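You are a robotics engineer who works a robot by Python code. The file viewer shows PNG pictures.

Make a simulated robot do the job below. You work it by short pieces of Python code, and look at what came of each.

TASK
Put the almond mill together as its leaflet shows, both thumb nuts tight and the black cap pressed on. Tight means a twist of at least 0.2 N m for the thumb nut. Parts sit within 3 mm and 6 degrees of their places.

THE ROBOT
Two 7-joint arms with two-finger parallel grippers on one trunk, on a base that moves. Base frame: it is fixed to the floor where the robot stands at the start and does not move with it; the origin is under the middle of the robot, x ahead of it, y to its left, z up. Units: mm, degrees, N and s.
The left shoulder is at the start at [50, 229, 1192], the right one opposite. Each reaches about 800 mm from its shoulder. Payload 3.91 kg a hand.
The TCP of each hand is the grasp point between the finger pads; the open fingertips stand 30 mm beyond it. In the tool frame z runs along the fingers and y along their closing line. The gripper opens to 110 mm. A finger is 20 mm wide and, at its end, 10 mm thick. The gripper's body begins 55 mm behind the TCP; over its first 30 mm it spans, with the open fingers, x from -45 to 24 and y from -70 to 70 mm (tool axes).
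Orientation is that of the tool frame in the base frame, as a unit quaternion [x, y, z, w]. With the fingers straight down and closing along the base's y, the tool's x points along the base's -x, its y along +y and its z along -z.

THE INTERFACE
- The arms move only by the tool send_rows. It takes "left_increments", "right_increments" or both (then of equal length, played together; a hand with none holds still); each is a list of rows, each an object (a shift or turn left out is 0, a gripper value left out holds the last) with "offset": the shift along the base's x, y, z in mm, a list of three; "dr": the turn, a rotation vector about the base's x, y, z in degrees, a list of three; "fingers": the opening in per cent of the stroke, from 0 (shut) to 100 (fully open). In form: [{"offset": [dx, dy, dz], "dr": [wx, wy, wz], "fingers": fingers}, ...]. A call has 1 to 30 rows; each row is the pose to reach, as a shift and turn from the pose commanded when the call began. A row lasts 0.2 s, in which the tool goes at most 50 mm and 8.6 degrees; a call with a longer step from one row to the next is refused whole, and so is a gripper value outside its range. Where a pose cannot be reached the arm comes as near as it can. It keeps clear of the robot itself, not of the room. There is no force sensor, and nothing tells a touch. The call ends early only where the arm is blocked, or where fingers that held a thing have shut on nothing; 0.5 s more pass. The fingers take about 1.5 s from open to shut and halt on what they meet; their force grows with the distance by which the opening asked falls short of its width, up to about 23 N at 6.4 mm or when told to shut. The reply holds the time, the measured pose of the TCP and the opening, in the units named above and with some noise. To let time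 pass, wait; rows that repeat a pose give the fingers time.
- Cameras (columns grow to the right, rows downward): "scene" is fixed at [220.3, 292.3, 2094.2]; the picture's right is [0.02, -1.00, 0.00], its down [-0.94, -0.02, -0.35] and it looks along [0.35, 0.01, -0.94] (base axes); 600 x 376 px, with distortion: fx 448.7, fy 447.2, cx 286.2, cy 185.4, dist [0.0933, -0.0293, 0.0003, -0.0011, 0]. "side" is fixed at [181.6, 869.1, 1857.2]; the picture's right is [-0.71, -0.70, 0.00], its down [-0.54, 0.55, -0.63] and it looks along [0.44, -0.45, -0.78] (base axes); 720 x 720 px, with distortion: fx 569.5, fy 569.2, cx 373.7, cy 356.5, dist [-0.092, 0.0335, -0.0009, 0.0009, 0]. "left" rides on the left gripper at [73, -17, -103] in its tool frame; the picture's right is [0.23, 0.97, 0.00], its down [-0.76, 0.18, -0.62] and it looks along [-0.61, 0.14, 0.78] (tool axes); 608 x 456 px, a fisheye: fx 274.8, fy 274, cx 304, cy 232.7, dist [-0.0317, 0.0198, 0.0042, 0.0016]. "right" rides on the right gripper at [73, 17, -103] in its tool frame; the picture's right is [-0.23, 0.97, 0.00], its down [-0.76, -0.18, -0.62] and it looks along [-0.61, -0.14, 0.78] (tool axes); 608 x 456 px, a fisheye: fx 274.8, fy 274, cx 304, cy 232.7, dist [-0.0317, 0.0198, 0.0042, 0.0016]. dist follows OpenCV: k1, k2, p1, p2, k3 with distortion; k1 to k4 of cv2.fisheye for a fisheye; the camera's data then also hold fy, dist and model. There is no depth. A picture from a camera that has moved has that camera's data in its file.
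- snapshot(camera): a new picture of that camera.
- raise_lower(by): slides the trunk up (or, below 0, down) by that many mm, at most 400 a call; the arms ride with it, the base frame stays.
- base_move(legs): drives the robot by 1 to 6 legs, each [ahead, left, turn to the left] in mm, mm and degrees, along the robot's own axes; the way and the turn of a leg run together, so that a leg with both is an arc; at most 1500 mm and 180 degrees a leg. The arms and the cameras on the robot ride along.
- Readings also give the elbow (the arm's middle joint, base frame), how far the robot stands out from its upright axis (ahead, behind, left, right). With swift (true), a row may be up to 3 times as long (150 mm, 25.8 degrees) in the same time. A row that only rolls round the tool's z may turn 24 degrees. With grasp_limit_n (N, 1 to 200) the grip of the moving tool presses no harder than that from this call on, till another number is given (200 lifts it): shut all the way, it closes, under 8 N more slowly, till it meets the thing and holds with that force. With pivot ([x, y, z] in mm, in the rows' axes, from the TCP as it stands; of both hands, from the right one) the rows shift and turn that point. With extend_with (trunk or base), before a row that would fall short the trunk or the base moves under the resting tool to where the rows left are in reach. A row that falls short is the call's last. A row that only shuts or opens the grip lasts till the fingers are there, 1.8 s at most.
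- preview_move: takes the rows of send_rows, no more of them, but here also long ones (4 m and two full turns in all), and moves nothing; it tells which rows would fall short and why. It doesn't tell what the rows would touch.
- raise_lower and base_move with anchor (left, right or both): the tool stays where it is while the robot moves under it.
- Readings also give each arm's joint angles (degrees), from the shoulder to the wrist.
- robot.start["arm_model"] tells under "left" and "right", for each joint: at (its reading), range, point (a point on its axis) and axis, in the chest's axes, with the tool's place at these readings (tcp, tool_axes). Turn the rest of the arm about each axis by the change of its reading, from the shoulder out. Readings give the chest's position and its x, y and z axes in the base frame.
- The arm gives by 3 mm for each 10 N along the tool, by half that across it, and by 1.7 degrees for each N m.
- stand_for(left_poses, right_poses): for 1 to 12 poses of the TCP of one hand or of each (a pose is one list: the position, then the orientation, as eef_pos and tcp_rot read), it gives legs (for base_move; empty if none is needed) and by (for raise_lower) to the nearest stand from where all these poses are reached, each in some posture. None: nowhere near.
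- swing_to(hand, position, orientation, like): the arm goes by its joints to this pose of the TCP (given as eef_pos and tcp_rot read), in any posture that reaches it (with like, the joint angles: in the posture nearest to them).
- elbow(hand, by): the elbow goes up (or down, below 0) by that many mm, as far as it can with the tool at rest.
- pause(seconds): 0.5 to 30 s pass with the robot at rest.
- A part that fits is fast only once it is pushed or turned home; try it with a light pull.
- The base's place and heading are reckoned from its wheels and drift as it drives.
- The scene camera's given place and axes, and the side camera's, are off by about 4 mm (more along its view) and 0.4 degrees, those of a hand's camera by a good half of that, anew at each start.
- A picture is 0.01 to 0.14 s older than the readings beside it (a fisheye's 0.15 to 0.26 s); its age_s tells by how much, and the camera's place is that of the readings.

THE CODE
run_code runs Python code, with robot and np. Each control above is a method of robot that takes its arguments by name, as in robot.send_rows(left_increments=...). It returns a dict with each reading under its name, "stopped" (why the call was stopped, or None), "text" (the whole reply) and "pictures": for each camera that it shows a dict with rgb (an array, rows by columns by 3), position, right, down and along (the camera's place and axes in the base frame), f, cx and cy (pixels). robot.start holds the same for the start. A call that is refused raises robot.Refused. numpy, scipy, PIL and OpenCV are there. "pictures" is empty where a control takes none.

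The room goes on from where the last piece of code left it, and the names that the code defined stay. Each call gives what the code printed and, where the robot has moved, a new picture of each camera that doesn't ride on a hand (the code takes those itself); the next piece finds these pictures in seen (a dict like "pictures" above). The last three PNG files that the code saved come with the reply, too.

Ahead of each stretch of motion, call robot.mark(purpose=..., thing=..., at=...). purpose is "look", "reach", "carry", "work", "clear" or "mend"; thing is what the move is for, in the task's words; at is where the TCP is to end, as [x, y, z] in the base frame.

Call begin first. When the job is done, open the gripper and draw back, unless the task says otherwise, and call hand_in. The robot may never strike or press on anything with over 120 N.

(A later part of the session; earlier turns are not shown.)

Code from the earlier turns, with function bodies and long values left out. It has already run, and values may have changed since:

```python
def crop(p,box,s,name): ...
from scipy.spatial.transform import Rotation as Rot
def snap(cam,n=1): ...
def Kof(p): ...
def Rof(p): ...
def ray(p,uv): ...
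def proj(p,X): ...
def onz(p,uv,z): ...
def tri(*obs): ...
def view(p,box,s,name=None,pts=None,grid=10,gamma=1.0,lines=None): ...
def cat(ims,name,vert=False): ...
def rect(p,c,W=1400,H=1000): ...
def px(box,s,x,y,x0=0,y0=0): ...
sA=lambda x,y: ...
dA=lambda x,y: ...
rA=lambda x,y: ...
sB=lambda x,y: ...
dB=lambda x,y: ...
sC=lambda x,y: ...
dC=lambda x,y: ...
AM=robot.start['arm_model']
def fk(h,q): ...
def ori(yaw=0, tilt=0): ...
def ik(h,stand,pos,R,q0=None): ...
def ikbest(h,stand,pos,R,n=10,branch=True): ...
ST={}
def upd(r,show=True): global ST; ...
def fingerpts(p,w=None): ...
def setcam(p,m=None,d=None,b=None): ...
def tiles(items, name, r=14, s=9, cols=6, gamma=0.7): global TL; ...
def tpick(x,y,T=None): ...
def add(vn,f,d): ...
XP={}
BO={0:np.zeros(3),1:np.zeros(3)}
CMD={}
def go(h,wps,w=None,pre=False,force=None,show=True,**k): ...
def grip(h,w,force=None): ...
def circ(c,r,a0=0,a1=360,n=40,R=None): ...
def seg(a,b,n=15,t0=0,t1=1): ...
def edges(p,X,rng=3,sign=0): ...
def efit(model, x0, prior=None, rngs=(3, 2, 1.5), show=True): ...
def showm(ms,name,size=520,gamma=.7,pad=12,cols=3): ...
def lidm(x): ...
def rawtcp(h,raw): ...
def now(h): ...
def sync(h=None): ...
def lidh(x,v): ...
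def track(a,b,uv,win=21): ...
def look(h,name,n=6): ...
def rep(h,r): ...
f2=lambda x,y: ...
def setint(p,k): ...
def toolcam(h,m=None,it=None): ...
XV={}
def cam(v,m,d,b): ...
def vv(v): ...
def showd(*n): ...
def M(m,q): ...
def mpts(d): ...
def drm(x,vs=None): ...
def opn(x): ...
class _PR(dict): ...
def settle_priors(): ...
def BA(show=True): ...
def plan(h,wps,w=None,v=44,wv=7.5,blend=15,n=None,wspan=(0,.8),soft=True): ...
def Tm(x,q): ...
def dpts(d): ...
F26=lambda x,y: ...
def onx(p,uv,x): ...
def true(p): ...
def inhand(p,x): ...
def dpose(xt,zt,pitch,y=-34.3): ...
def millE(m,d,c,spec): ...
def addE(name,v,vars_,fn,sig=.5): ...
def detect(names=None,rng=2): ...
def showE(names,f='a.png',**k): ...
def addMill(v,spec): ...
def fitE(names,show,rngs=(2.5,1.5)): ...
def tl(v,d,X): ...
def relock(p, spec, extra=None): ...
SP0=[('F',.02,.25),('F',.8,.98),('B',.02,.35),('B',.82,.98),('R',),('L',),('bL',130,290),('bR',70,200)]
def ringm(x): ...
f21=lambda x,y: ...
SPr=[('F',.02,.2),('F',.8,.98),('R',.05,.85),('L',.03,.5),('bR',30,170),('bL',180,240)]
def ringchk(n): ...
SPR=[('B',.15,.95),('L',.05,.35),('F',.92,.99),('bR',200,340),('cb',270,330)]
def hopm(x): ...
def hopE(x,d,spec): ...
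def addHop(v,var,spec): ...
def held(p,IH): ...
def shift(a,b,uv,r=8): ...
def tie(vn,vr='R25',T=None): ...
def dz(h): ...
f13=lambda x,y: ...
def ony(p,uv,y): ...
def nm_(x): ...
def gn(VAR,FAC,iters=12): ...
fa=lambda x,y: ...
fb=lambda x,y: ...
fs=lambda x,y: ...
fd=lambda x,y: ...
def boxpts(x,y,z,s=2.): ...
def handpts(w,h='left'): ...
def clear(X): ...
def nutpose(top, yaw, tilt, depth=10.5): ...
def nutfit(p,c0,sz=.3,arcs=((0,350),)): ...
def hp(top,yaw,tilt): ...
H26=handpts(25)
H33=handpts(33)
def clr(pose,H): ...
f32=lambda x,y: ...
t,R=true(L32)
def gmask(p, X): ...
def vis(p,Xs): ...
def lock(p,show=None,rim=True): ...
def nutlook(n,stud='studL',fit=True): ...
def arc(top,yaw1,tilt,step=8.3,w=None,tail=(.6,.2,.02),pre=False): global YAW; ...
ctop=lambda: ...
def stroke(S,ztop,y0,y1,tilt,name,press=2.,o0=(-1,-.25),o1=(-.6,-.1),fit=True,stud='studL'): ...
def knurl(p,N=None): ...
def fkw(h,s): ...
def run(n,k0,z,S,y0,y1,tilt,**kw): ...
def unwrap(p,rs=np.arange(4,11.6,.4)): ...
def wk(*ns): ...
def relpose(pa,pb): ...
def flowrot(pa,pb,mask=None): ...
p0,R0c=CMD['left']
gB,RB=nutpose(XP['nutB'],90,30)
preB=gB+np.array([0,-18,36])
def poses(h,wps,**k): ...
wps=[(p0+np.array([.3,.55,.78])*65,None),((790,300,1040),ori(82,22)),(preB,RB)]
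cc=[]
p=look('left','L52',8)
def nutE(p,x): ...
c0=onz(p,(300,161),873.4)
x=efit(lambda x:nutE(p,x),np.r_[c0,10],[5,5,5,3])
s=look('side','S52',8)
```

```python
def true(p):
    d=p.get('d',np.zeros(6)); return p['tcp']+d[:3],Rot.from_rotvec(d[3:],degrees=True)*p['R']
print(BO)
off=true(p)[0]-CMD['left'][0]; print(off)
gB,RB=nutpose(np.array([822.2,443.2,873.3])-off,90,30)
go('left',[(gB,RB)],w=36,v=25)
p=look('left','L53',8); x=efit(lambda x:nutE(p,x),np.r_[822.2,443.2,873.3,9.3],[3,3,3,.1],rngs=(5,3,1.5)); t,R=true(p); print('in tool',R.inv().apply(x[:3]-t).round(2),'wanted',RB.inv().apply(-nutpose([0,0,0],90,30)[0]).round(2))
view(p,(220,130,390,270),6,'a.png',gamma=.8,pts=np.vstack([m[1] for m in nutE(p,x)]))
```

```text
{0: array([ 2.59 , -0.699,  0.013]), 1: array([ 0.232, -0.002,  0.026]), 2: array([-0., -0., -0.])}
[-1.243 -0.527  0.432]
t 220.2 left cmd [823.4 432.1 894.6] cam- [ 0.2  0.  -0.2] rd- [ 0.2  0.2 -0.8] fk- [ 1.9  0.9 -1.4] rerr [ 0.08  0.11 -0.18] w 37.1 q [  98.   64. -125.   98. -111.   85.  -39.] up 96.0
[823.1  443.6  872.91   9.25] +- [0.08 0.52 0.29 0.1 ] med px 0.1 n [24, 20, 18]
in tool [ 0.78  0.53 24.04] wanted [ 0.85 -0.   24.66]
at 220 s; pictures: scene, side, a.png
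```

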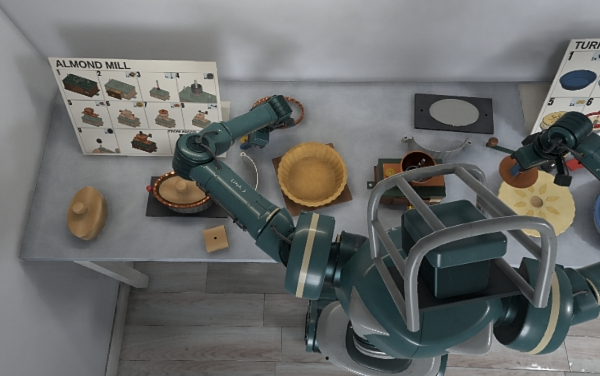

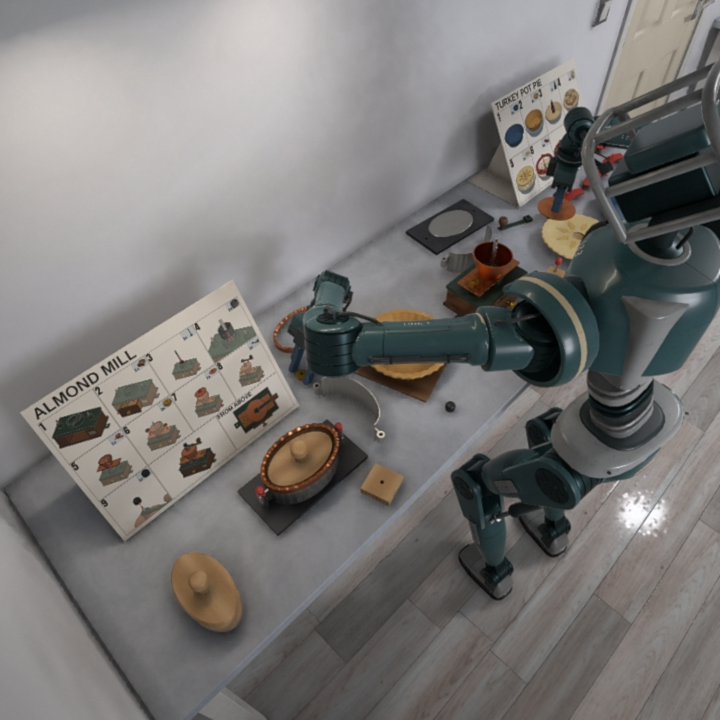

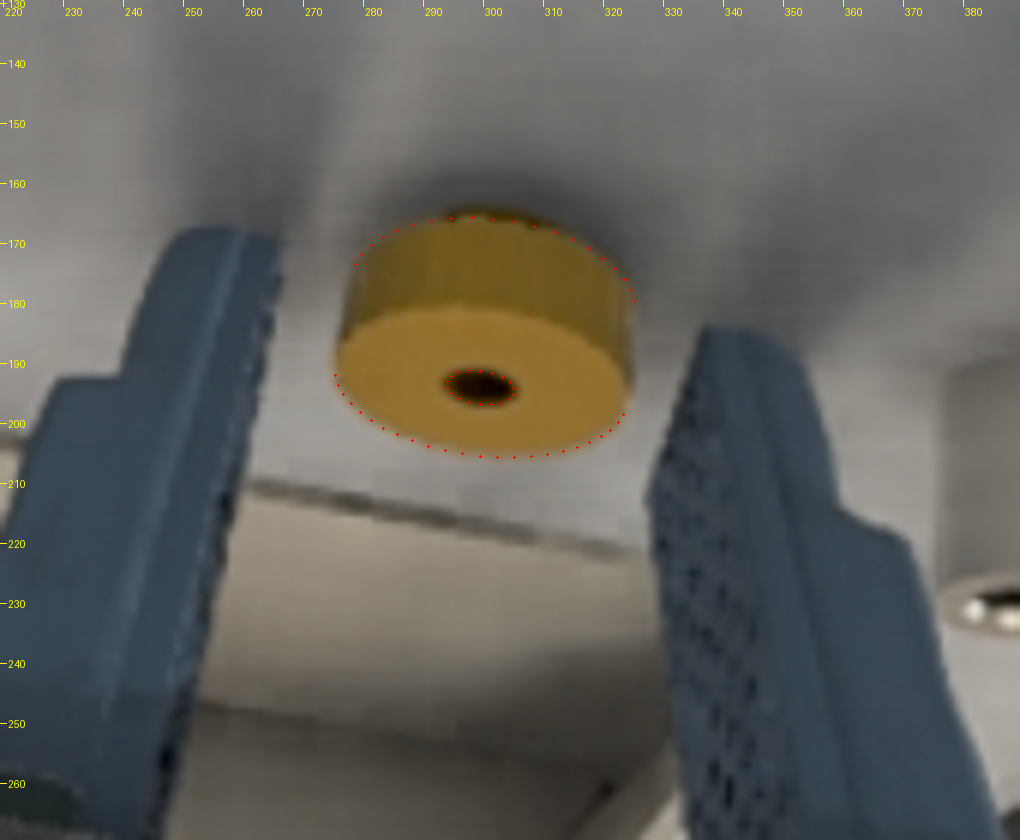

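```python
grip('left',0)
print(np.array(AM['left']['range']).round().tolist()); print(np.array(AM['right']['range']).round().tolist())
sR=XP['studR'].copy(); print(sR)
for st in [(324,60,-11.8,1187),(290,-20,-11.8,1187),(260,-70,-11.8,1187),(290,-70,-11.8,1187)]:
    print(st)
    for yw in(149,120,90,60,31):
        q,e,el=ikbest('left',st,*nutpose(sR+[0,0,3],yw,30)); print('  L',yw,q.round(),round(e,1),el.round())
    q,e,el=ikbest('left',st,(540.5,278.5,895),ori(0,0)); print('  cap',q.round(),round(e,1),el.round())
    for yw in(22,90):
        q,e,el=ikbest('right',st,(689,-34,1090),ori(yw,0)); print('  R mill',yw,q.round(),round(e,1),el.round())
    for yw in(70,160):
        q,e,el=ikbest('right',st,(800,-345,895),ori(yw,0)); print('  R crank',yw,q.round(),round(e,1),el.round())
```

```text
t 221.0 left cmd [823.4 432.1 894.6] cam- [ 0.2 -0.1 -0. ] rd- [ 0.2  0.1 -0.6] fk- [ 1.5  0.4 -1.4] rerr [ 0.09  0.1  -0.18] w 24.4 q [  98.   64. -125.   98. -111.   85.  -39.] up 96.0
[[-66.0, 170.0], [-23.0, 147.0], [-147.0, 147.0], [2.0, 144.0], [-164.0, 164.0], [-115.0, 115.0], [-172.0, 172.0]]
[[-66.0, 170.0], [-23.0, 147.0], [-147.0, 147.0], [2.0, 144.0], [-164.0, 164.0], [-115.0, 115.0], [-172.0, 172.0]]
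[689.543 -99.979 960.358]
(324, 60, -11.8, 1187)
  L 149 [  95.  -13. -107.   54.  -54.  100.   45.] 0.0 [ 693.  127. 1205.]
  L 120 [  96.  -20. -109.   51.  -62.  106.   20.] 0.0 [ 672.   94. 1208.]
  L 90 [  98.  -22. -109.   58.  -73.  106.   -1.] 0.0 [ 665.   85. 1218.]
  L 60 [ 101.  -20. -108.   73.  -83.  101.  -19.] 0.0 [ 669.   95. 1233.]
  L 31 [ 103.  -15. -107.   88.  -94.   95.  -36.] 0.0 [ 682.  117. 1246.]
  cap [ -18.   54.   -9.  144. -129.  105. -121.] 60.9 [ 432.  524. 1003.]
  R mill 22 [ 114.   19.  -99.  106.  -68.   84. -130.] 0.0 [ 578. -312. 1306.]
  R mill 90 [ 127.   16. -112.  106.  -58.   72.  156.] 0.0 [ 555. -291. 1361.]
  R crank 70 [  71.   43.  -78.   73. -103.   85.  127.] 0.0 [ 509. -415. 1114.]
  R crank 160 [ 81.  44. -95.  73. -93.  78.  38.] 0.0 [ 515. -418. 1149.]
(290, -20, -11.8, 1187)
  L 149 [  99.    1. -112.   68.  -52.   96.   41.] 0.0 [ 684.  119. 1229.]
  L 120 [ 102.   -6. -115.   68.  -59.   99.   18.] 0.0 [ 672.   85. 1241.]
  L 90 [ 105.   -8. -115.   76.  -69.   98.   -1.] 0.0 [ 664.   74. 1255.]
  L 60 [ 107.   -6. -114.   89.  -81.   94.  -18.] 0.0 [ 664.   82. 1269.]
  L 31 [ 108.   -1. -113.  103.  -94.   88.  -35.] 0.0 [ 671.  108. 1277.]
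  cap [ -49.   54.   31.  144. -120.   96. -140.] 20.1 [ 320.  470. 1060.]
  R mill 22 [ 112.    3.  -98.   89.  -68.   84. -131.] 0.0 [ 575. -311. 1302.]
  R mill 90 [ 124.    0. -111.   89.  -54.   73.  155.] 0.0 [ 551. -290. 1356.]
  R crank 70 [  71.   31.  -76.   69. -107.   88.  134.] 0.1 [ 518. -449. 1101.]
  R crank 160 [ 82.  32. -96.  69. -92.  78.  46.] 0.0 [ 527. -454. 1148.]
(260, -70, -11.8, 1187)
  L 149 [ 101.    8. -115.   71.  -54.   96.   36.] 0.0 [ 660.  107. 1235.]
  L 120 [ 104.    2. -118.   73.  -60.   98.   14.] 0.0 [ 652.   76. 1250.]
  L 90 [ 106.    0. -118.   82.  -71.   96.   -5.] 0.0 [ 646.   67. 1266.]
  L 60 [ 109.    3. -117.   96.  -84.   91.  -21.] 0.0 [ 646.   80. 1278.]
  L 31 [ 109.    9. -115.  109.  -98.   87.  -38.] 0.0 [ 651.  111. 1279.]
  cap [ -52.   51.   41.  139. -118.   96. -149.] 0.0 [ 274.  416. 1061.]
  R mill 22 [ 110.   -8.  -97.   73.  -69.   87. -135.] 0.0 [ 556. -304. 1287.]
  R mill 90 [ 118.   -9. -107.   73.  -57.   79.  153.] 0.0 [ 541. -292. 1324.]
  R crank 70 [ 82.  22. -96.  60. -92.  79. 137.] 0.0 [ 528. -459. 1145.]
  R crank 160 [ 82.  22. -97.  60. -91.  78.  47.] 0.0 [ 529. -459. 1146.]
(290, -70, -11.8, 1187)
  L 149 [ 101.   10. -113.   79.  -54.   94.   42.] 0.0 [ 691.  118. 1239.]
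  L 120 [ 105.    3. -117.   80.  -59.   96.   20.] 0.0 [ 682.   82. 1257.]
  L 90 [ 108.    0. -118.   88.  -69.   94.    1.] 0.0 [ 675.   68. 1273.]
  L 60 [ 110.    1. -117.  101.  -82.   91.  -16.] 0.0 [ 672.   74. 1285.]
  L 31 [ 111.    6. -115.  113.  -96.   86.  -33.] 0.0 [ 676.  100. 1288.]
  cap [ -55.   44.   44.  144. -121.   98. -153.] 0.0 [ 266.  397. 1053.]
  R mill 22 [ 111.   -5.  -96.   81.  -68.   85. -129.] 0.0 [ 582. -315. 1297.]
  R mill 90 [ 123.   -8. -109.   81.  -53.   75.  157.] 0.0 [ 558. -296. 1347.]
  R crank 70 [ 80.  28. -93.  71. -96.  80. 142.] 0.0 [ 540. -486. 1139.]
  R crank 160 [ 83.  28. -97.  71. -93.  78.  52.] 0.0 [ 542. -485. 1149.]
at 221 s; pictures: scene, side
```

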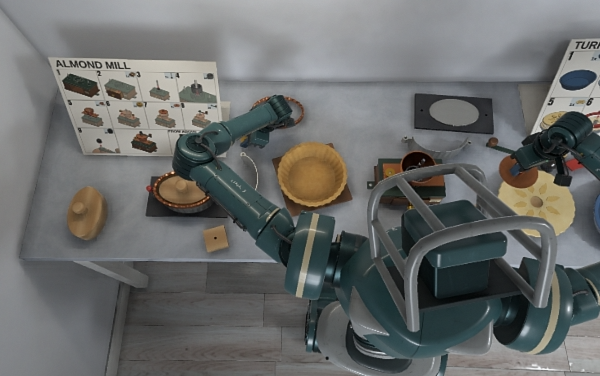

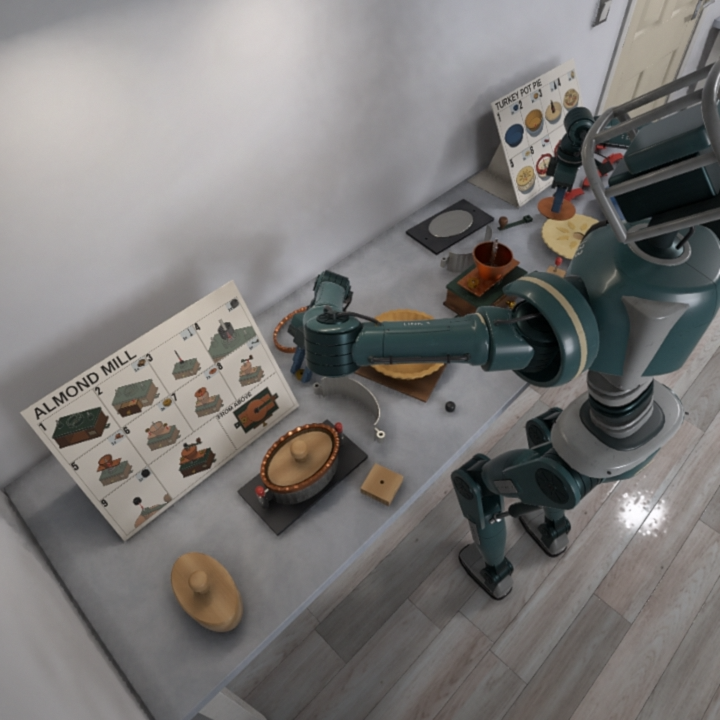

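```python
p=look('left','L54',8); x=efit(lambda x:nutE(p,x),np.r_[823.1,443.6,872.9,9.25],[3,3,3,.1],rngs=(4,2,1.5)); t,R=true(p); NI=R.inv().apply(x[:3]-t); print('NI',NI)
robot.mark(purpose='carry',thing='second thumb nut',at=hp([sR[0],sR[1],966],120,30)[0].round().tolist())
wps=[(CMD['left'][0]+[0,-15,70],None),((755,210,1110),ori(100,30))]
go('left',wps,pre=True)
go('left',wps)
p=look('left','L55',8)
st0=dict(ST)
r=upd(robot.base_move(legs=[[-26,-138,0]]))
CUR=3; BO[3]=np.zeros(3)
for h in('left','right'):
    t,R=now(h); print(h,t.round(1),ST[h+'_eef_pos'],(R*CMD[h][1].inv()).as_rotvec(degrees=True).round(2),(t-CMD[h][0]).round(1))
print(np.array(ST['chest position'])-st0['chest position'],np.array(ST['robot x, y, heading'])-st0['robot x, y, heading'],ST['chest axes'],st0['chest axes'])
p=look('left','L56',8); q=look('right','R56',8)
pts=np.vstack([circ(XV['hopD'][:3]+[0,0,54.7],46),[XP['studR']],[XP['shaftN']]])
cat([view(p,(0,0,608,456),1.5,pts=pts,grid=50,gamma=.8),view(q,(0,0,608,456),1.5,pts=pts,grid=50,gamma=.8)],'a.png')
```

```text
[823.33 443.6  873.48   9.27] +- [0.09 0.53 0.3  0.09] med px 0.1 n [22, 20, 18]
NI [ 0.518  0.312 23.772]
every row is in reach
t 223.6 left cmd [ 755.  210. 1110.] cam- [-1.  -0.5  2.1] rd- [-0.3  1.2 -0.1] fk- [ 0.9  1.4 -0.8] rerr [ 0.07 -0.21  0.16] w 24.4 q [ 127.   35. -120.  107.  -67.  106.   -7.] up 96.0
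t 225.5 stopped None base [269.1, -70.3, -11.7] chest [270.7, -69.2, 1187.3]
  left [ 701.7   79.5 1108.6] rv [ 25.96 -22.14  97.53] w 24.4 q [ 127.   35. -120.  107.  -67.  106.   -8.]
  right [ 624.3 -409.8 1039.9] rv [-0.12  0.12 22.01] w 22.9 q [  92.   60.  -85.  113.  -86.   96. -160.]
left [ 700.5   79.6 1111.6] [701.7, 79.5, 1108.6] [-0.13 -0.15  0.06] [ -54.5 -130.4    1.6]
right [ 624.9 -410.  1040.3] [624.3, -409.8, 1039.9] [ 0.05 -0.08 -0.16] [ -53.4 -130.1    0.2]
[ -54.  -130.4    0.7] [ -58.9 -133.9    0.1] [[0.9783, -0.2074, -0.0002], [0.2074, 0.9783, -0.0005], [0.0003, 0.0005, 1.0]] [[0.9786, -0.2058, -0.0003], [0.2058, 0.9786, 0.0002], [0.0002, -0.0003, 1.0]]
at 226 s; pictures: scene, side, a.png
```

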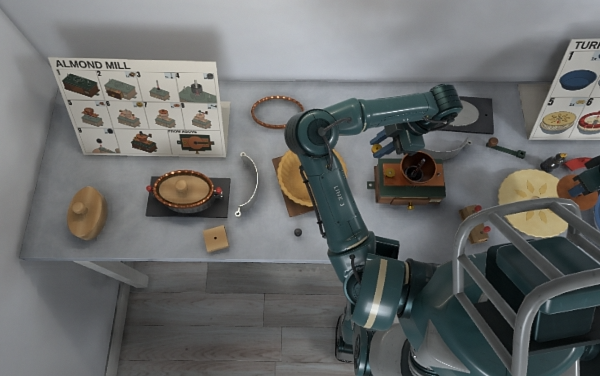

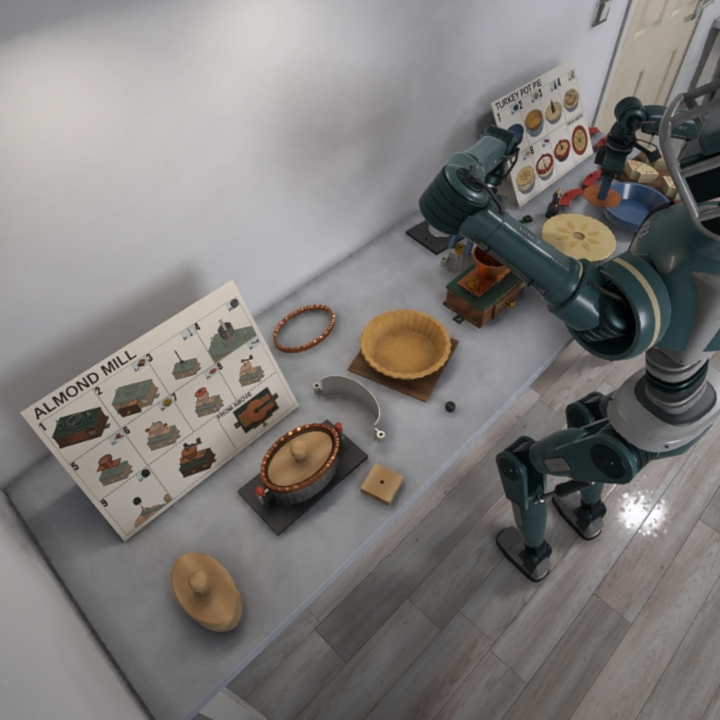

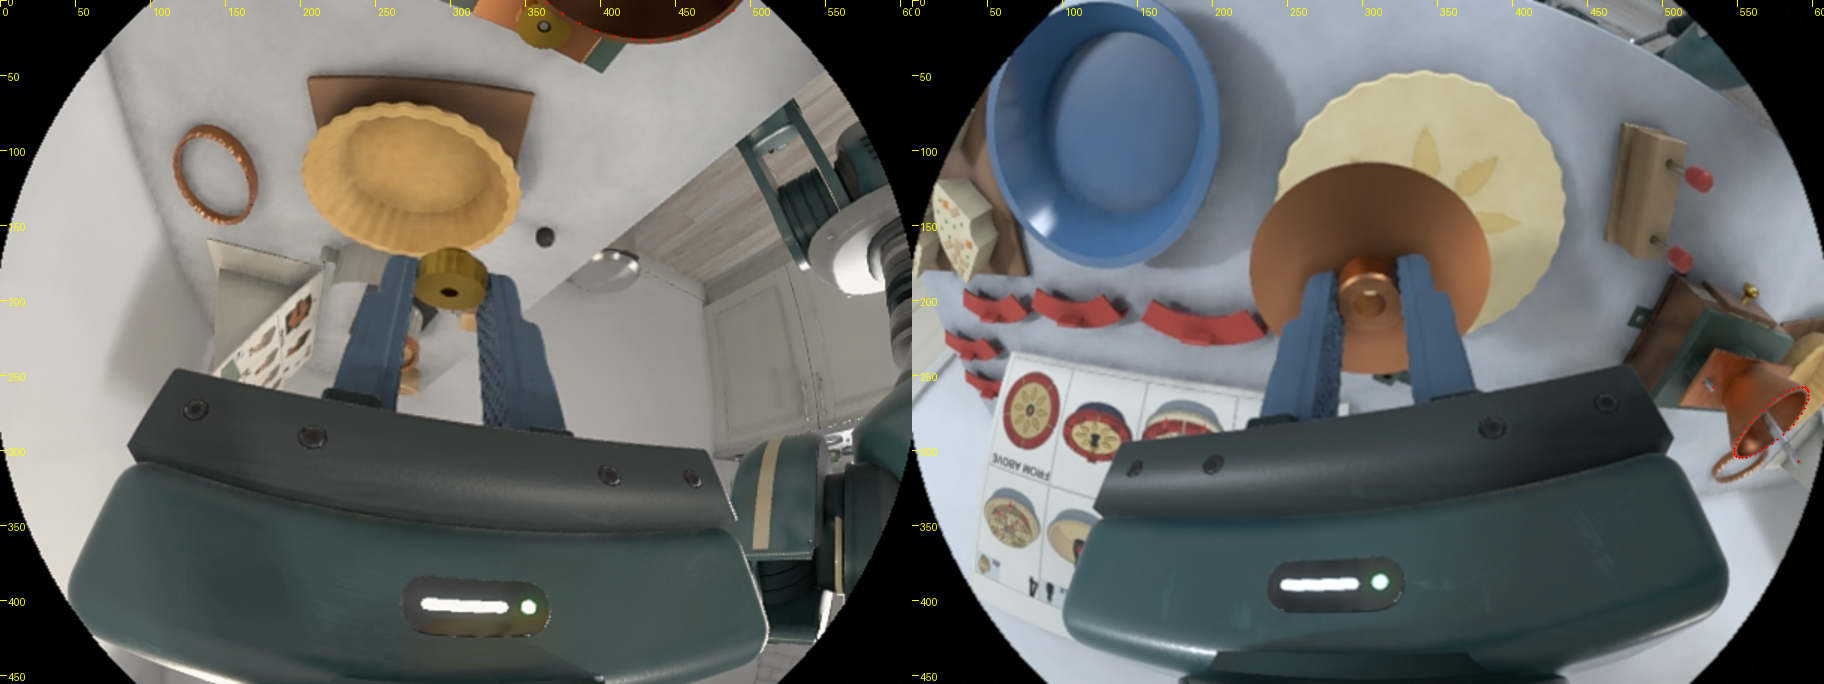

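```python
for h in('left','right'): CMD[h]=[CMD[h][0]+[-53.8,-130.3,0],CMD[h][1]]
for z in (990,983,977,970,966,962): print(z,[(yw,clr(hp([sR[0],sR[1],z],yw,30),H26),clr(hp([sR[0],sR[1],z],yw,30),H33)) for yw in(110,120,130,140,146,149,34,31)])
wps=[((700,-160,1108),ori(116,30)),hp([sR[0],sR[1]-6,986],120,30)]
cc=[]
for ps in poses('left',wps,v=36):
    c=ps[0]+ps[1].apply([73,-17,-103]); cc.append((clr(ps,H26),round(clear(c[None])),round(clear((ps[0]+ps[1].apply(NI)-[0,0,7])[None]))))
print(cc)
go('left',wps,v=36,pre=True)
assert min(c[0] for c in cc)>12 and min(c[2] for c in cc)>24
go('left',wps,v=36); YAW=120
p=look('left','L57',10); view(p,(0,0,608,456),2,'a.png',pts=pts,grid=50,gamma=.7)
```

```text
990 [(110, 7.8, 7.8), (120, 4.3, 3.7), (130, 1.6, 0.1), (140, 0.4, 0.2), (146, 0.1, 0.1), (149, 0.1, 0.0), (34, 0.2, 0.1), (31, 0.1, 0.1)]
983 [(110, 10.6, 10.6), (120, 7.1, 6.5), (130, 4.3, 2.9), (140, 2.4, 0.2), (146, 1.0, 0.1), (149, 0.3, 0.2), (34, 1.3, 0.1), (31, 0.6, 0.2)]
977 [(110, 13.1, 13.1), (120, 9.6, 9.0), (130, 6.8, 5.3), (140, 4.1, 2.4), (146, 1.6, 0.3), (149, 0.6, 0.2), (34, 1.8, 0.3), (31, 0.7, 0.2)]
970 [(110, 15.9, 15.9), (120, 12.4, 11.8), (130, 9.6, 8.2), (140, 6.4, 4.9), (146, 4.1, 2.2), (149, 3.0, 0.9), (34, 4.3, 2.2), (31, 3.2, 1.0)]
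966 [(110, 17.6, 17.6), (120, 14.1, 13.5), (130, 11.3, 9.8), (140, 8.1, 6.5), (146, 5.7, 3.7), (149, 4.6, 2.5), (34, 5.9, 3.8), (31, 4.8, 2.6)]
962 [(110, 19.2, 19.2), (120, 15.7, 15.1), (130, 12.9, 11.2), (140, 9.7, 8.1), (146, 7.4, 5.4), (149, 6.3, 4.1), (34, 7.5, 5.5), (31, 6.4, 4.2)]
[(89.8, 124, 99), (66.8, 132, 77), (39.3, 146, 49), (28.7, 166, 34), (39.7, 188, 41), (56.5, 209, 66), (80.5, 230, 89), (78.9, 230, 87), (47.8, 203, 60), (17.6, 175, 38), (11.1, 160, 33), (11.2, 154, 33), (11.2, 154, 33), (11.2, 153, 33)]
every row is in reach
Traceback (most recent call last):
  File "code96", line 9, in <module>
    assert min(c[0] for c in cc)>12 and min(c[2] for c in cc)>24
           ^^^^^^^^^^^^^^^^^^^^^^^^^^^^^^^^^^^^^^^^^^^^^^^^^^^^^
AssertionError
at 226 s; pictures: scene, side
```

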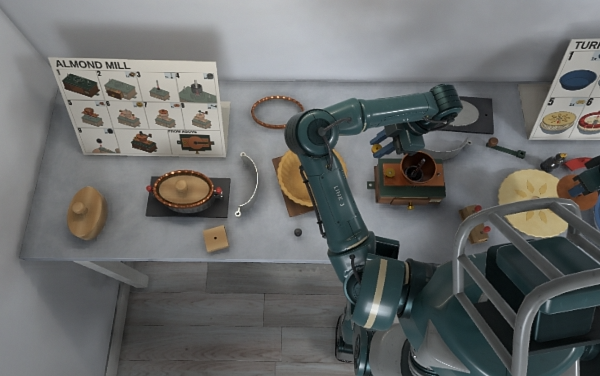

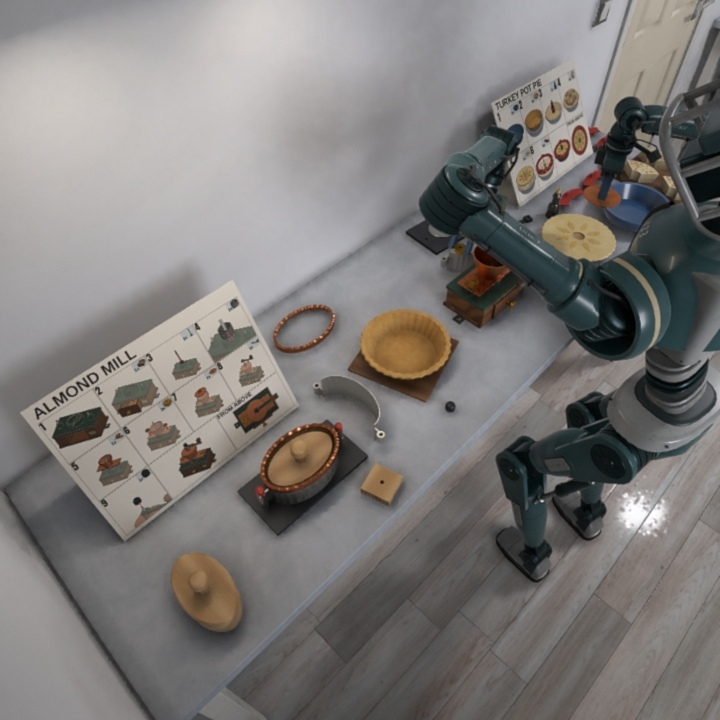

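```python
wps=[((700,-160,1110),ori(112,30)),hp([sR[0],sR[1]-6,984],115,30)]
cc=[(clr(ps,H26),round(clear((ps[0]+ps[1].apply(NI)-[0,0,7])[None]))) for ps in poses('left',wps,v=36)]; print(cc)
assert min(c[0] for c in cc)>12
go('left',wps,v=36); YAW=115
p=look('left','L57',10); view(p,(0,0,608,456),2,'a.png',pts=pts,grid=50,gamma=.7)
```

```text
[(89.9, 99), (66.9, 77), (39.6, 49), (29.7, 35), (41.8, 43), (59.4, 68), (84.0, 91), (79.3, 87), (47.7, 59), (18.5, 37), (13.4, 34), (13.6, 34), (13.6, 34), (13.6, 34)]
t 228.4 left cmd [ 694.7 -116.2 1004.8] cam- [-2.3 -0.4  0.6] rd- [-0.6  0.1 -1.1] fk- [ 0.2 -0.7 -1.2] rerr [ 0.04  0.01 -0.3 ] w 24.4 q [ 109.   -0. -122.   76.  -56.   96.   10.] up 96.0
at 228 s; pictures: scene, side, a.png
```

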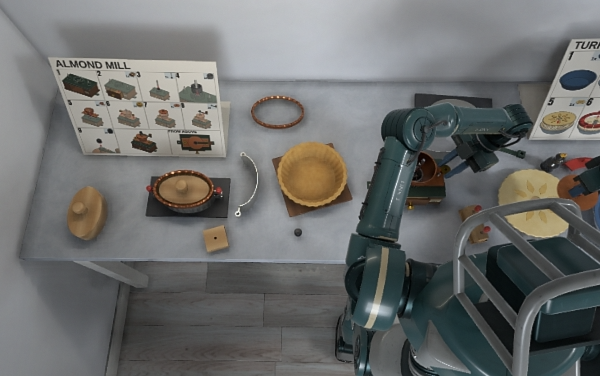

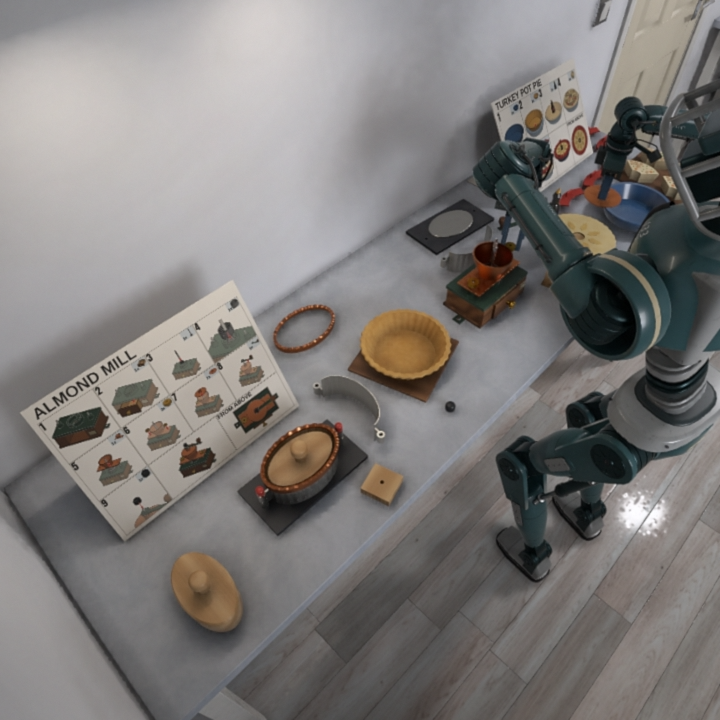

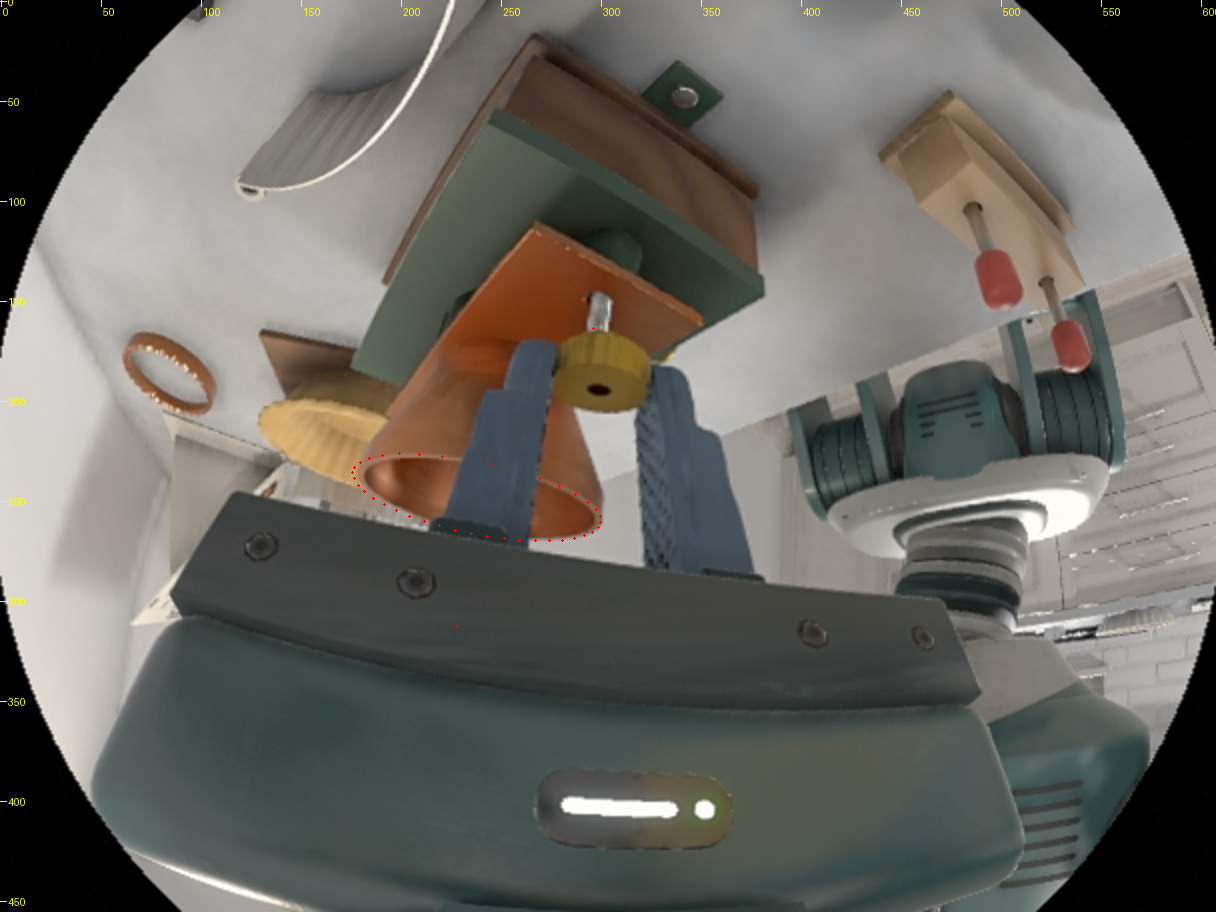

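```python
print(XV['hopd'],XV['hopD'],XV['mill'],XV['milld'])
def cylS(p,c,r,z0,z1,n=6):
    d=p['position'][:2]-c[:2]; a=np.arctan2(d[1],d[0]); b=np.arccos(r/np.linalg.norm(d))
    return [seg((c[0]+r*np.cos(a+s*b),c[1]+r*np.sin(a+s*b),z0),(c[0]+r*np.cos(a+s*b),c[1]+r*np.sin(a+s*b),z1),n) for s in(-1,1)]
def lock2(p,off=None,rim=True,rngs=(3.5,2,1.2),extra=(),visf=None):
    d0=np.zeros(6)
    if off is not None: d0[:3]=p['cmd'][0]+off-p['tcp']
    p['d']=d0; setcam(p,b=BO[p['stand']])
    m=XV['mill']; T=mpts(XV['milld']); h=XV['hopD']; d=XV['hopd']; c=p['position']; Xs=[]
    for (a,b),nrm in zip((('top FR','top FL'),('top BR','top BL'),('top FL','top BL'),('top FR','top BR')),((-1,0,0),(1,0,0),(0,1,0),(0,-1,0))):
        Xs.append(M(m,seg(T[a],T[b],30,.03,.97)))
    for a,b,nrm in(((-1,-1),(-1,1),(-1,0,0)),((1,-1),(1,1),(1,0,0)),((-1,1),(1,1),(0,1,0)),((-1,-1),(1,-1),(0,-1,0))):
        X=Tm(h,seg((a[0]*d[4],a[1]*d[5],0),(b[0]*d[4],b[1]*d[5],0),24,.04,.96))
        Xs.append(X if (c-X[0])@nrm<0 else X-[0,0,PT])
    if rim:
        az=np.degrees(np.arctan2(c[1]-h[1],c[0]-h[0]))
        Xs.append(Tm(h,circ((0,0,d[1]),d[0],az+80,az+280,30))); Xs.append(Tm(h,circ((0,0,d[1]),43.45,az-75,az+75,24)))
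    Xs=(visf or vis)(p,Xs)+list(extra)
    mod=lambda dd:(lambda q:[(q,X) for X in Xs])(setcam({k:p[k] for k in p},d=dd,b=BO[p['stand']]))
    p['d']=efit(mod,d0,[2,2,2,.12,.12,.2],rngs=rngs); setcam(p,b=BO[p['stand']]); t,R=true(p)
    print('  true-cmd',(t-p['cmd'][0]).round(2),(R*p['cmd'][1].inv()).as_rotvec(degrees=True).round(2)); p['Xs']=Xs
    return p
PT=2.5
lock2(p,np.array([0.3,0,0]),rngs=(2.5,2,1.2))
t,R=true(p); x=efit(lambda x:nutE(p,x),np.r_[t+R.apply(NI),9.25],[3,3,3,.1],rngs=(3,2,1.5)); print('NI now',R.inv().apply(x[:3]-t),NI)
cat([view(p,(165,45,395,280),4,pts=np.vstack(p['Xs']),grid=50,gamma=.7),view(p,(265,135,335,212),11,pts=np.vstack([m[1] for m in nutE(p,x)]+cylS(p,sR,3,948,960.4)+[circ(sR,2.2,n=9)]),gamma=.7)],'a.png')
```

```text
[43.329 54.684 25.942 -3.922 31.965 80.122 66.106  3.66 ] [689.568 -33.105 947.601  -0.04   -0.011   0.357] [689.263 -34.009 925.189   0.259] [54.05  57.851 87.941 65.947 35.172  0.435]
[ 1.85 -0.54  0.85 -0.46 -0.23  0.26] +- [0.21 0.19 0.18 0.08 0.07 0.1 ] med px 0.33 n [8, 23, 9, 16, 22, 24, 7, 9]
  true-cmd [ 0.45 -0.7   0.6 ] [-0.42 -0.21 -0.04]
[ 690.04 -106.72  984.28    9.36] +- [0.38 0.59 0.39 0.15] med px 0.15 n [23, 18, 18]
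NI now [ 0.534  0.295 24.022] [ 0.518  0.312 23.772]
at 228 s; pictures: a.png
```

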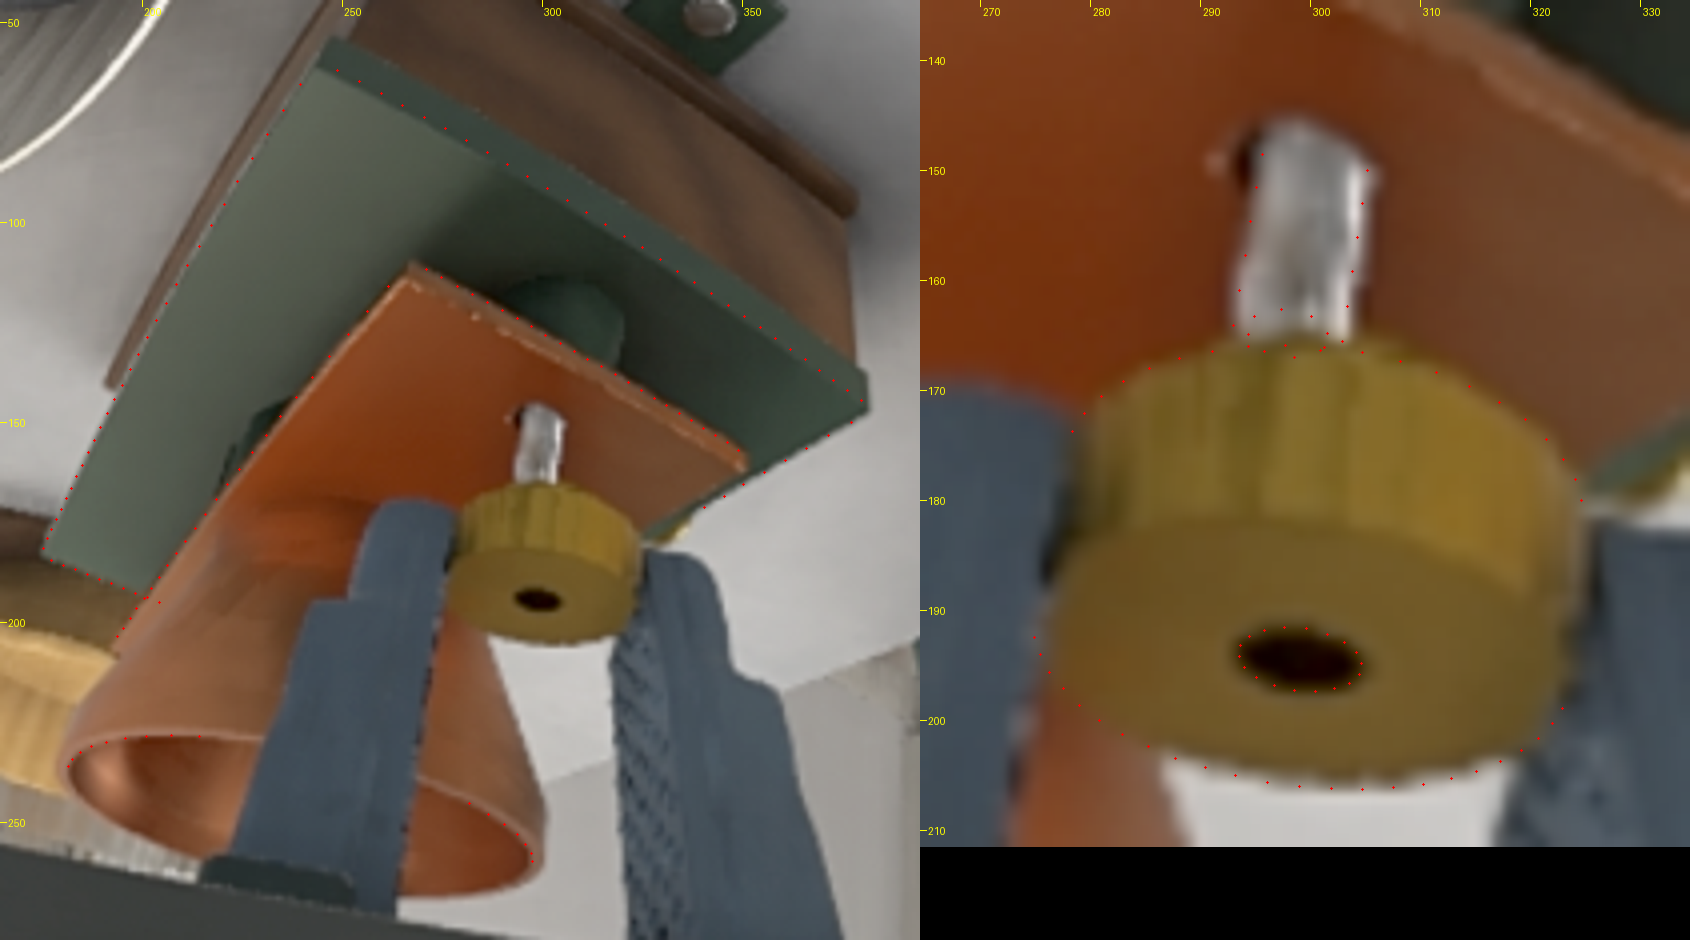

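```python
print(XV['mc'],SP0,SPr,SPR)
view(p,(225,5,390,170),7,'a.png',gamma=.6)
```

```text
[25.738 17.208 31.795 15.766  8.186 10.69  22.137] [('F', 0.02, 0.25), ('F', 0.8, 0.98), ('B', 0.02, 0.35), ('B', 0.82, 0.98), ('R',), ('L',), ('bL', 130, 290), ('bR', 70, 200)] [('F', 0.02, 0.2), ('F', 0.8, 0.98), ('R', 0.05, 0.85), ('L', 0.03, 0.5), ('bR', 30, 170), ('bL', 180, 240)] [('B', 0.15, 0.95), ('L', 0.05, 0.35), ('F', 0.92, 0.99), ('bR', 200, 340), ('cb', 270, 330)]
at 228 s; pictures: a.png
```

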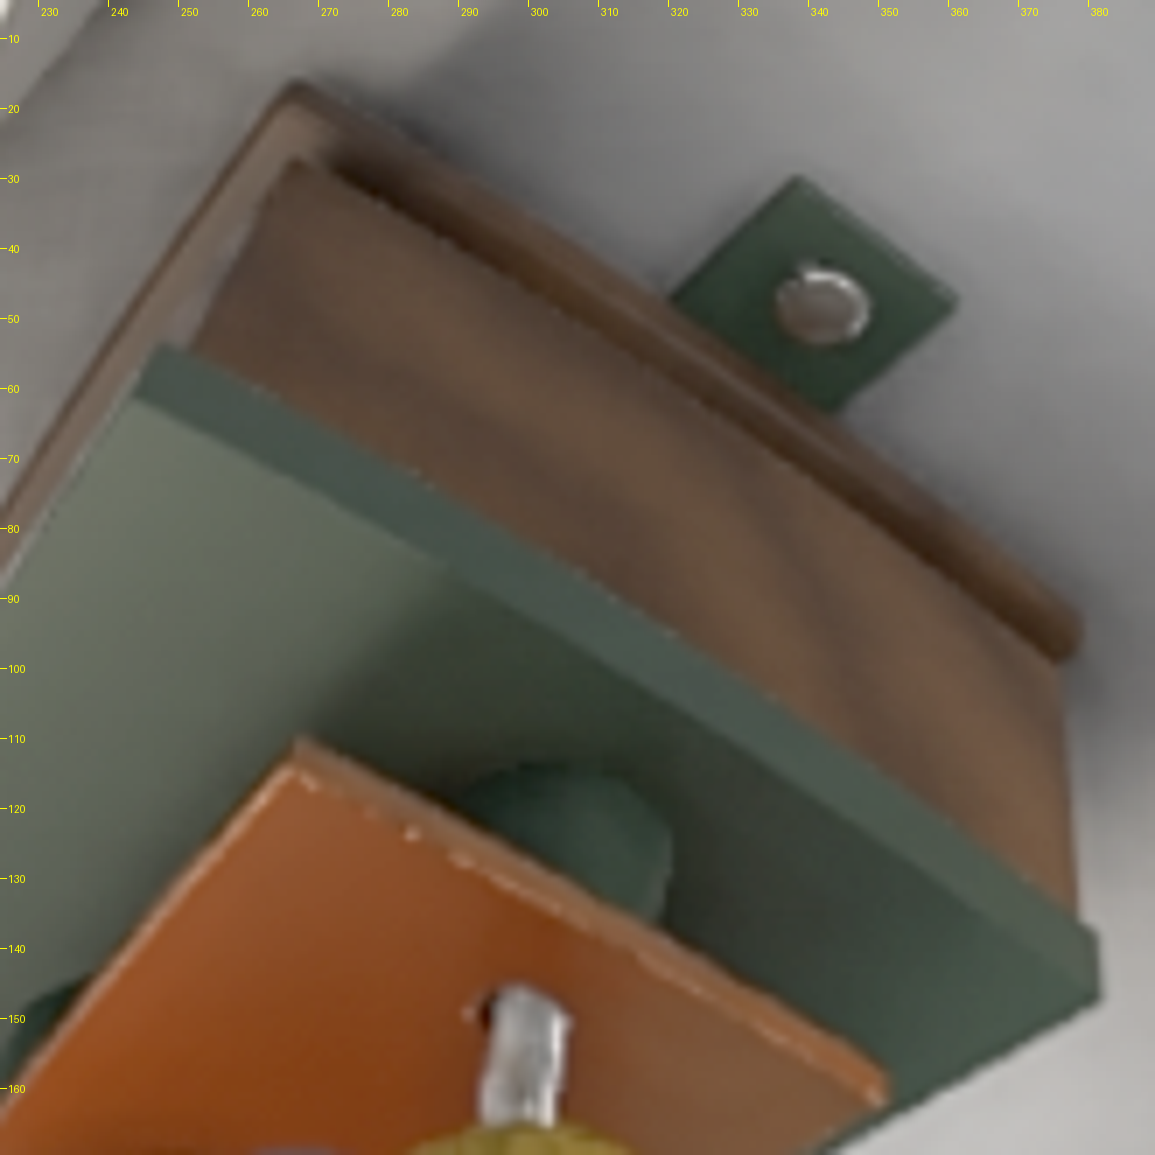

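```python
m=XV['mill']; T=mpts(XV['milld'])
def mE(p):
    return vis(p,[M(m,seg(T[a],T[b],40,.02,.98)) for a,b in(('top FR','top FL'),('top BR','top BL'),('top FR','top BR'))])
E0=[M(m,seg(T['top FR'],T['top FL'],10,.01,.2)),M(m,seg(T['top BR'],T['top BL'],30,.02,.98)),M(m,seg(T['top FR'],T['top BR'],24,.15,.98)),M(m,seg(T['top BL'],T['top FL'],8,.02,.2))]
def mod(dd):
    q=setcam(dict(p),d=dd,b=BO[3]); return [(q,X) for X in E0]
d0=np.r_[p['cmd'][0]-p['tcp'],0,0,0]+[.5,-1,0,0,0,0]
d1=efit(mod,d0,[2,2,1,.15,.15,.3],rngs=(3,2,1.2,1.2)); p['d']=d1; setcam(p,b=BO[3]); t,R=true(p); print((t-p['cmd'][0]).round(2),(R*p['cmd'][1].inv()).as_rotvec(degrees=True).round(2))
d=XV['hopd']
def hmod(y):
    h=XV['hopD']+np.r_[y[0],y[1],0,0,0,y[2]]; az=np.degrees(np.arctan2(*(p['position']-h[:3])[1::-1]))
    return [(p,Tm(h,X)) for X in(seg((-d[4],-d[5],y[3]),(d[4],-d[5],y[3]),20,.05,.95),seg((d[4],-d[5],y[3]),(d[4],d[5],y[3]),20,.03,.8),seg((-d[4],-d[5],y[3]+3),(-d[4],d[5],y[3]+3),8,.02,.14),circ((0,0,d[1]+y[4]),46,az+95,az+140,8),circ((0,0,d[1]+y[4]),46,az-135,az-95,8),circ((0,0,d[1]+y[4]),43.45,az+5,az+70,12))]
y=efit(hmod,[0,0,0,-1,0],[.3,.3,.4,2,.3],rngs=(2,1.5,1.2))
s=efit(lambda s:[(p,X) for X in cylS(p,sR+[s[0],0,0],s[1],951,958)],[0,3],[1,1],rngs=(2,1.2))
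x=efit(lambda x:nutE(p,x),np.r_[t+R.apply(NI),9.25],[3,3,3,.1],rngs=(3,2,1.5))
cat([view(p,(165,45,395,280),4,pts=np.vstack(E0+[a[1] for a in hmod(y)]),grid=50,gamma=.7),view(p,(265,105,335,182),11,pts=np.vstack([a[1] for a in hmod(y)]+cylS(p,sR,3,948,960.4)+[circ(sR,2.2,n=9),M(m,circ((0,-65.95,0),10.69,200,400,14)),circ([sR[0],sR[1],950],3,200,400,8)]),gamma=.7)],'a.png')
```

```text
[ 0.86 -1.31 -0.52  0.09 -0.2  -0.01] +- [0.27 0.15 0.25 0.09 0.17 0.08] med px 0.12 n [10, 30, 24, 8]
[-0.55 -1.47 -0.77] [ 0.14 -0.18 -0.31]
[-0.39  1.13 -0.07 -1.15 -1.4 ] +- [0.14 0.32 0.12 0.33 0.15] med px 0.23 n [19, 20, 5, 3, 8, 11]
[-1.24  3.17] +- [0.09 0.08] med px 0.11 n [6, 6]
[ 689.13 -107.25  983.06    9.4 ] +- [0.42 0.68 0.44 0.17] med px 0.11 n [23, 18, 18]
at 228 s; pictures: a.png
```

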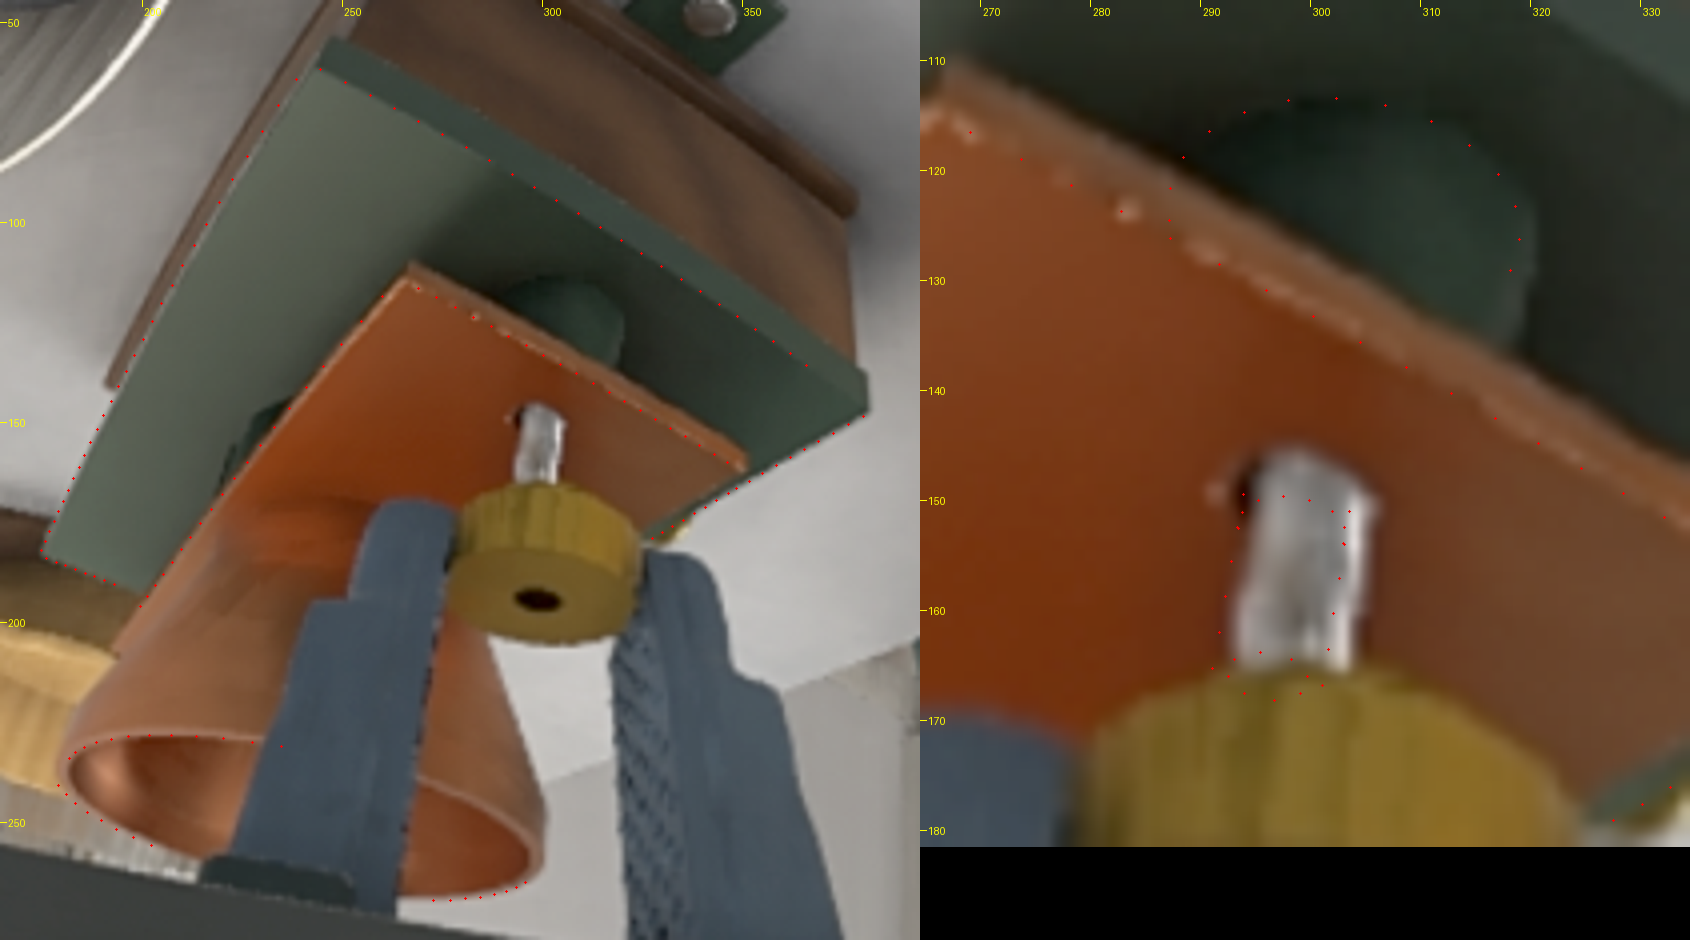

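```python
q=look('right','R57',16)
u=proj(q,sR).astype(int); box=(u[0]-30,u[1]-22,u[0]+35,u[1]+40)
cat([view(q,box,13,gamma=.7),view(q,box,13,gamma=.7,pts=np.vstack(cylS(q,sR,3,948,960.4)+[circ(x[:3],13.06),[x[:3]]]))],'a.png'); print(q['position'],p['position'])
```

```text
[ 548.627 -423.019 1146.224] [ 754.847 -216.266 1055.971]
at 228 s; pictures: a.png
```

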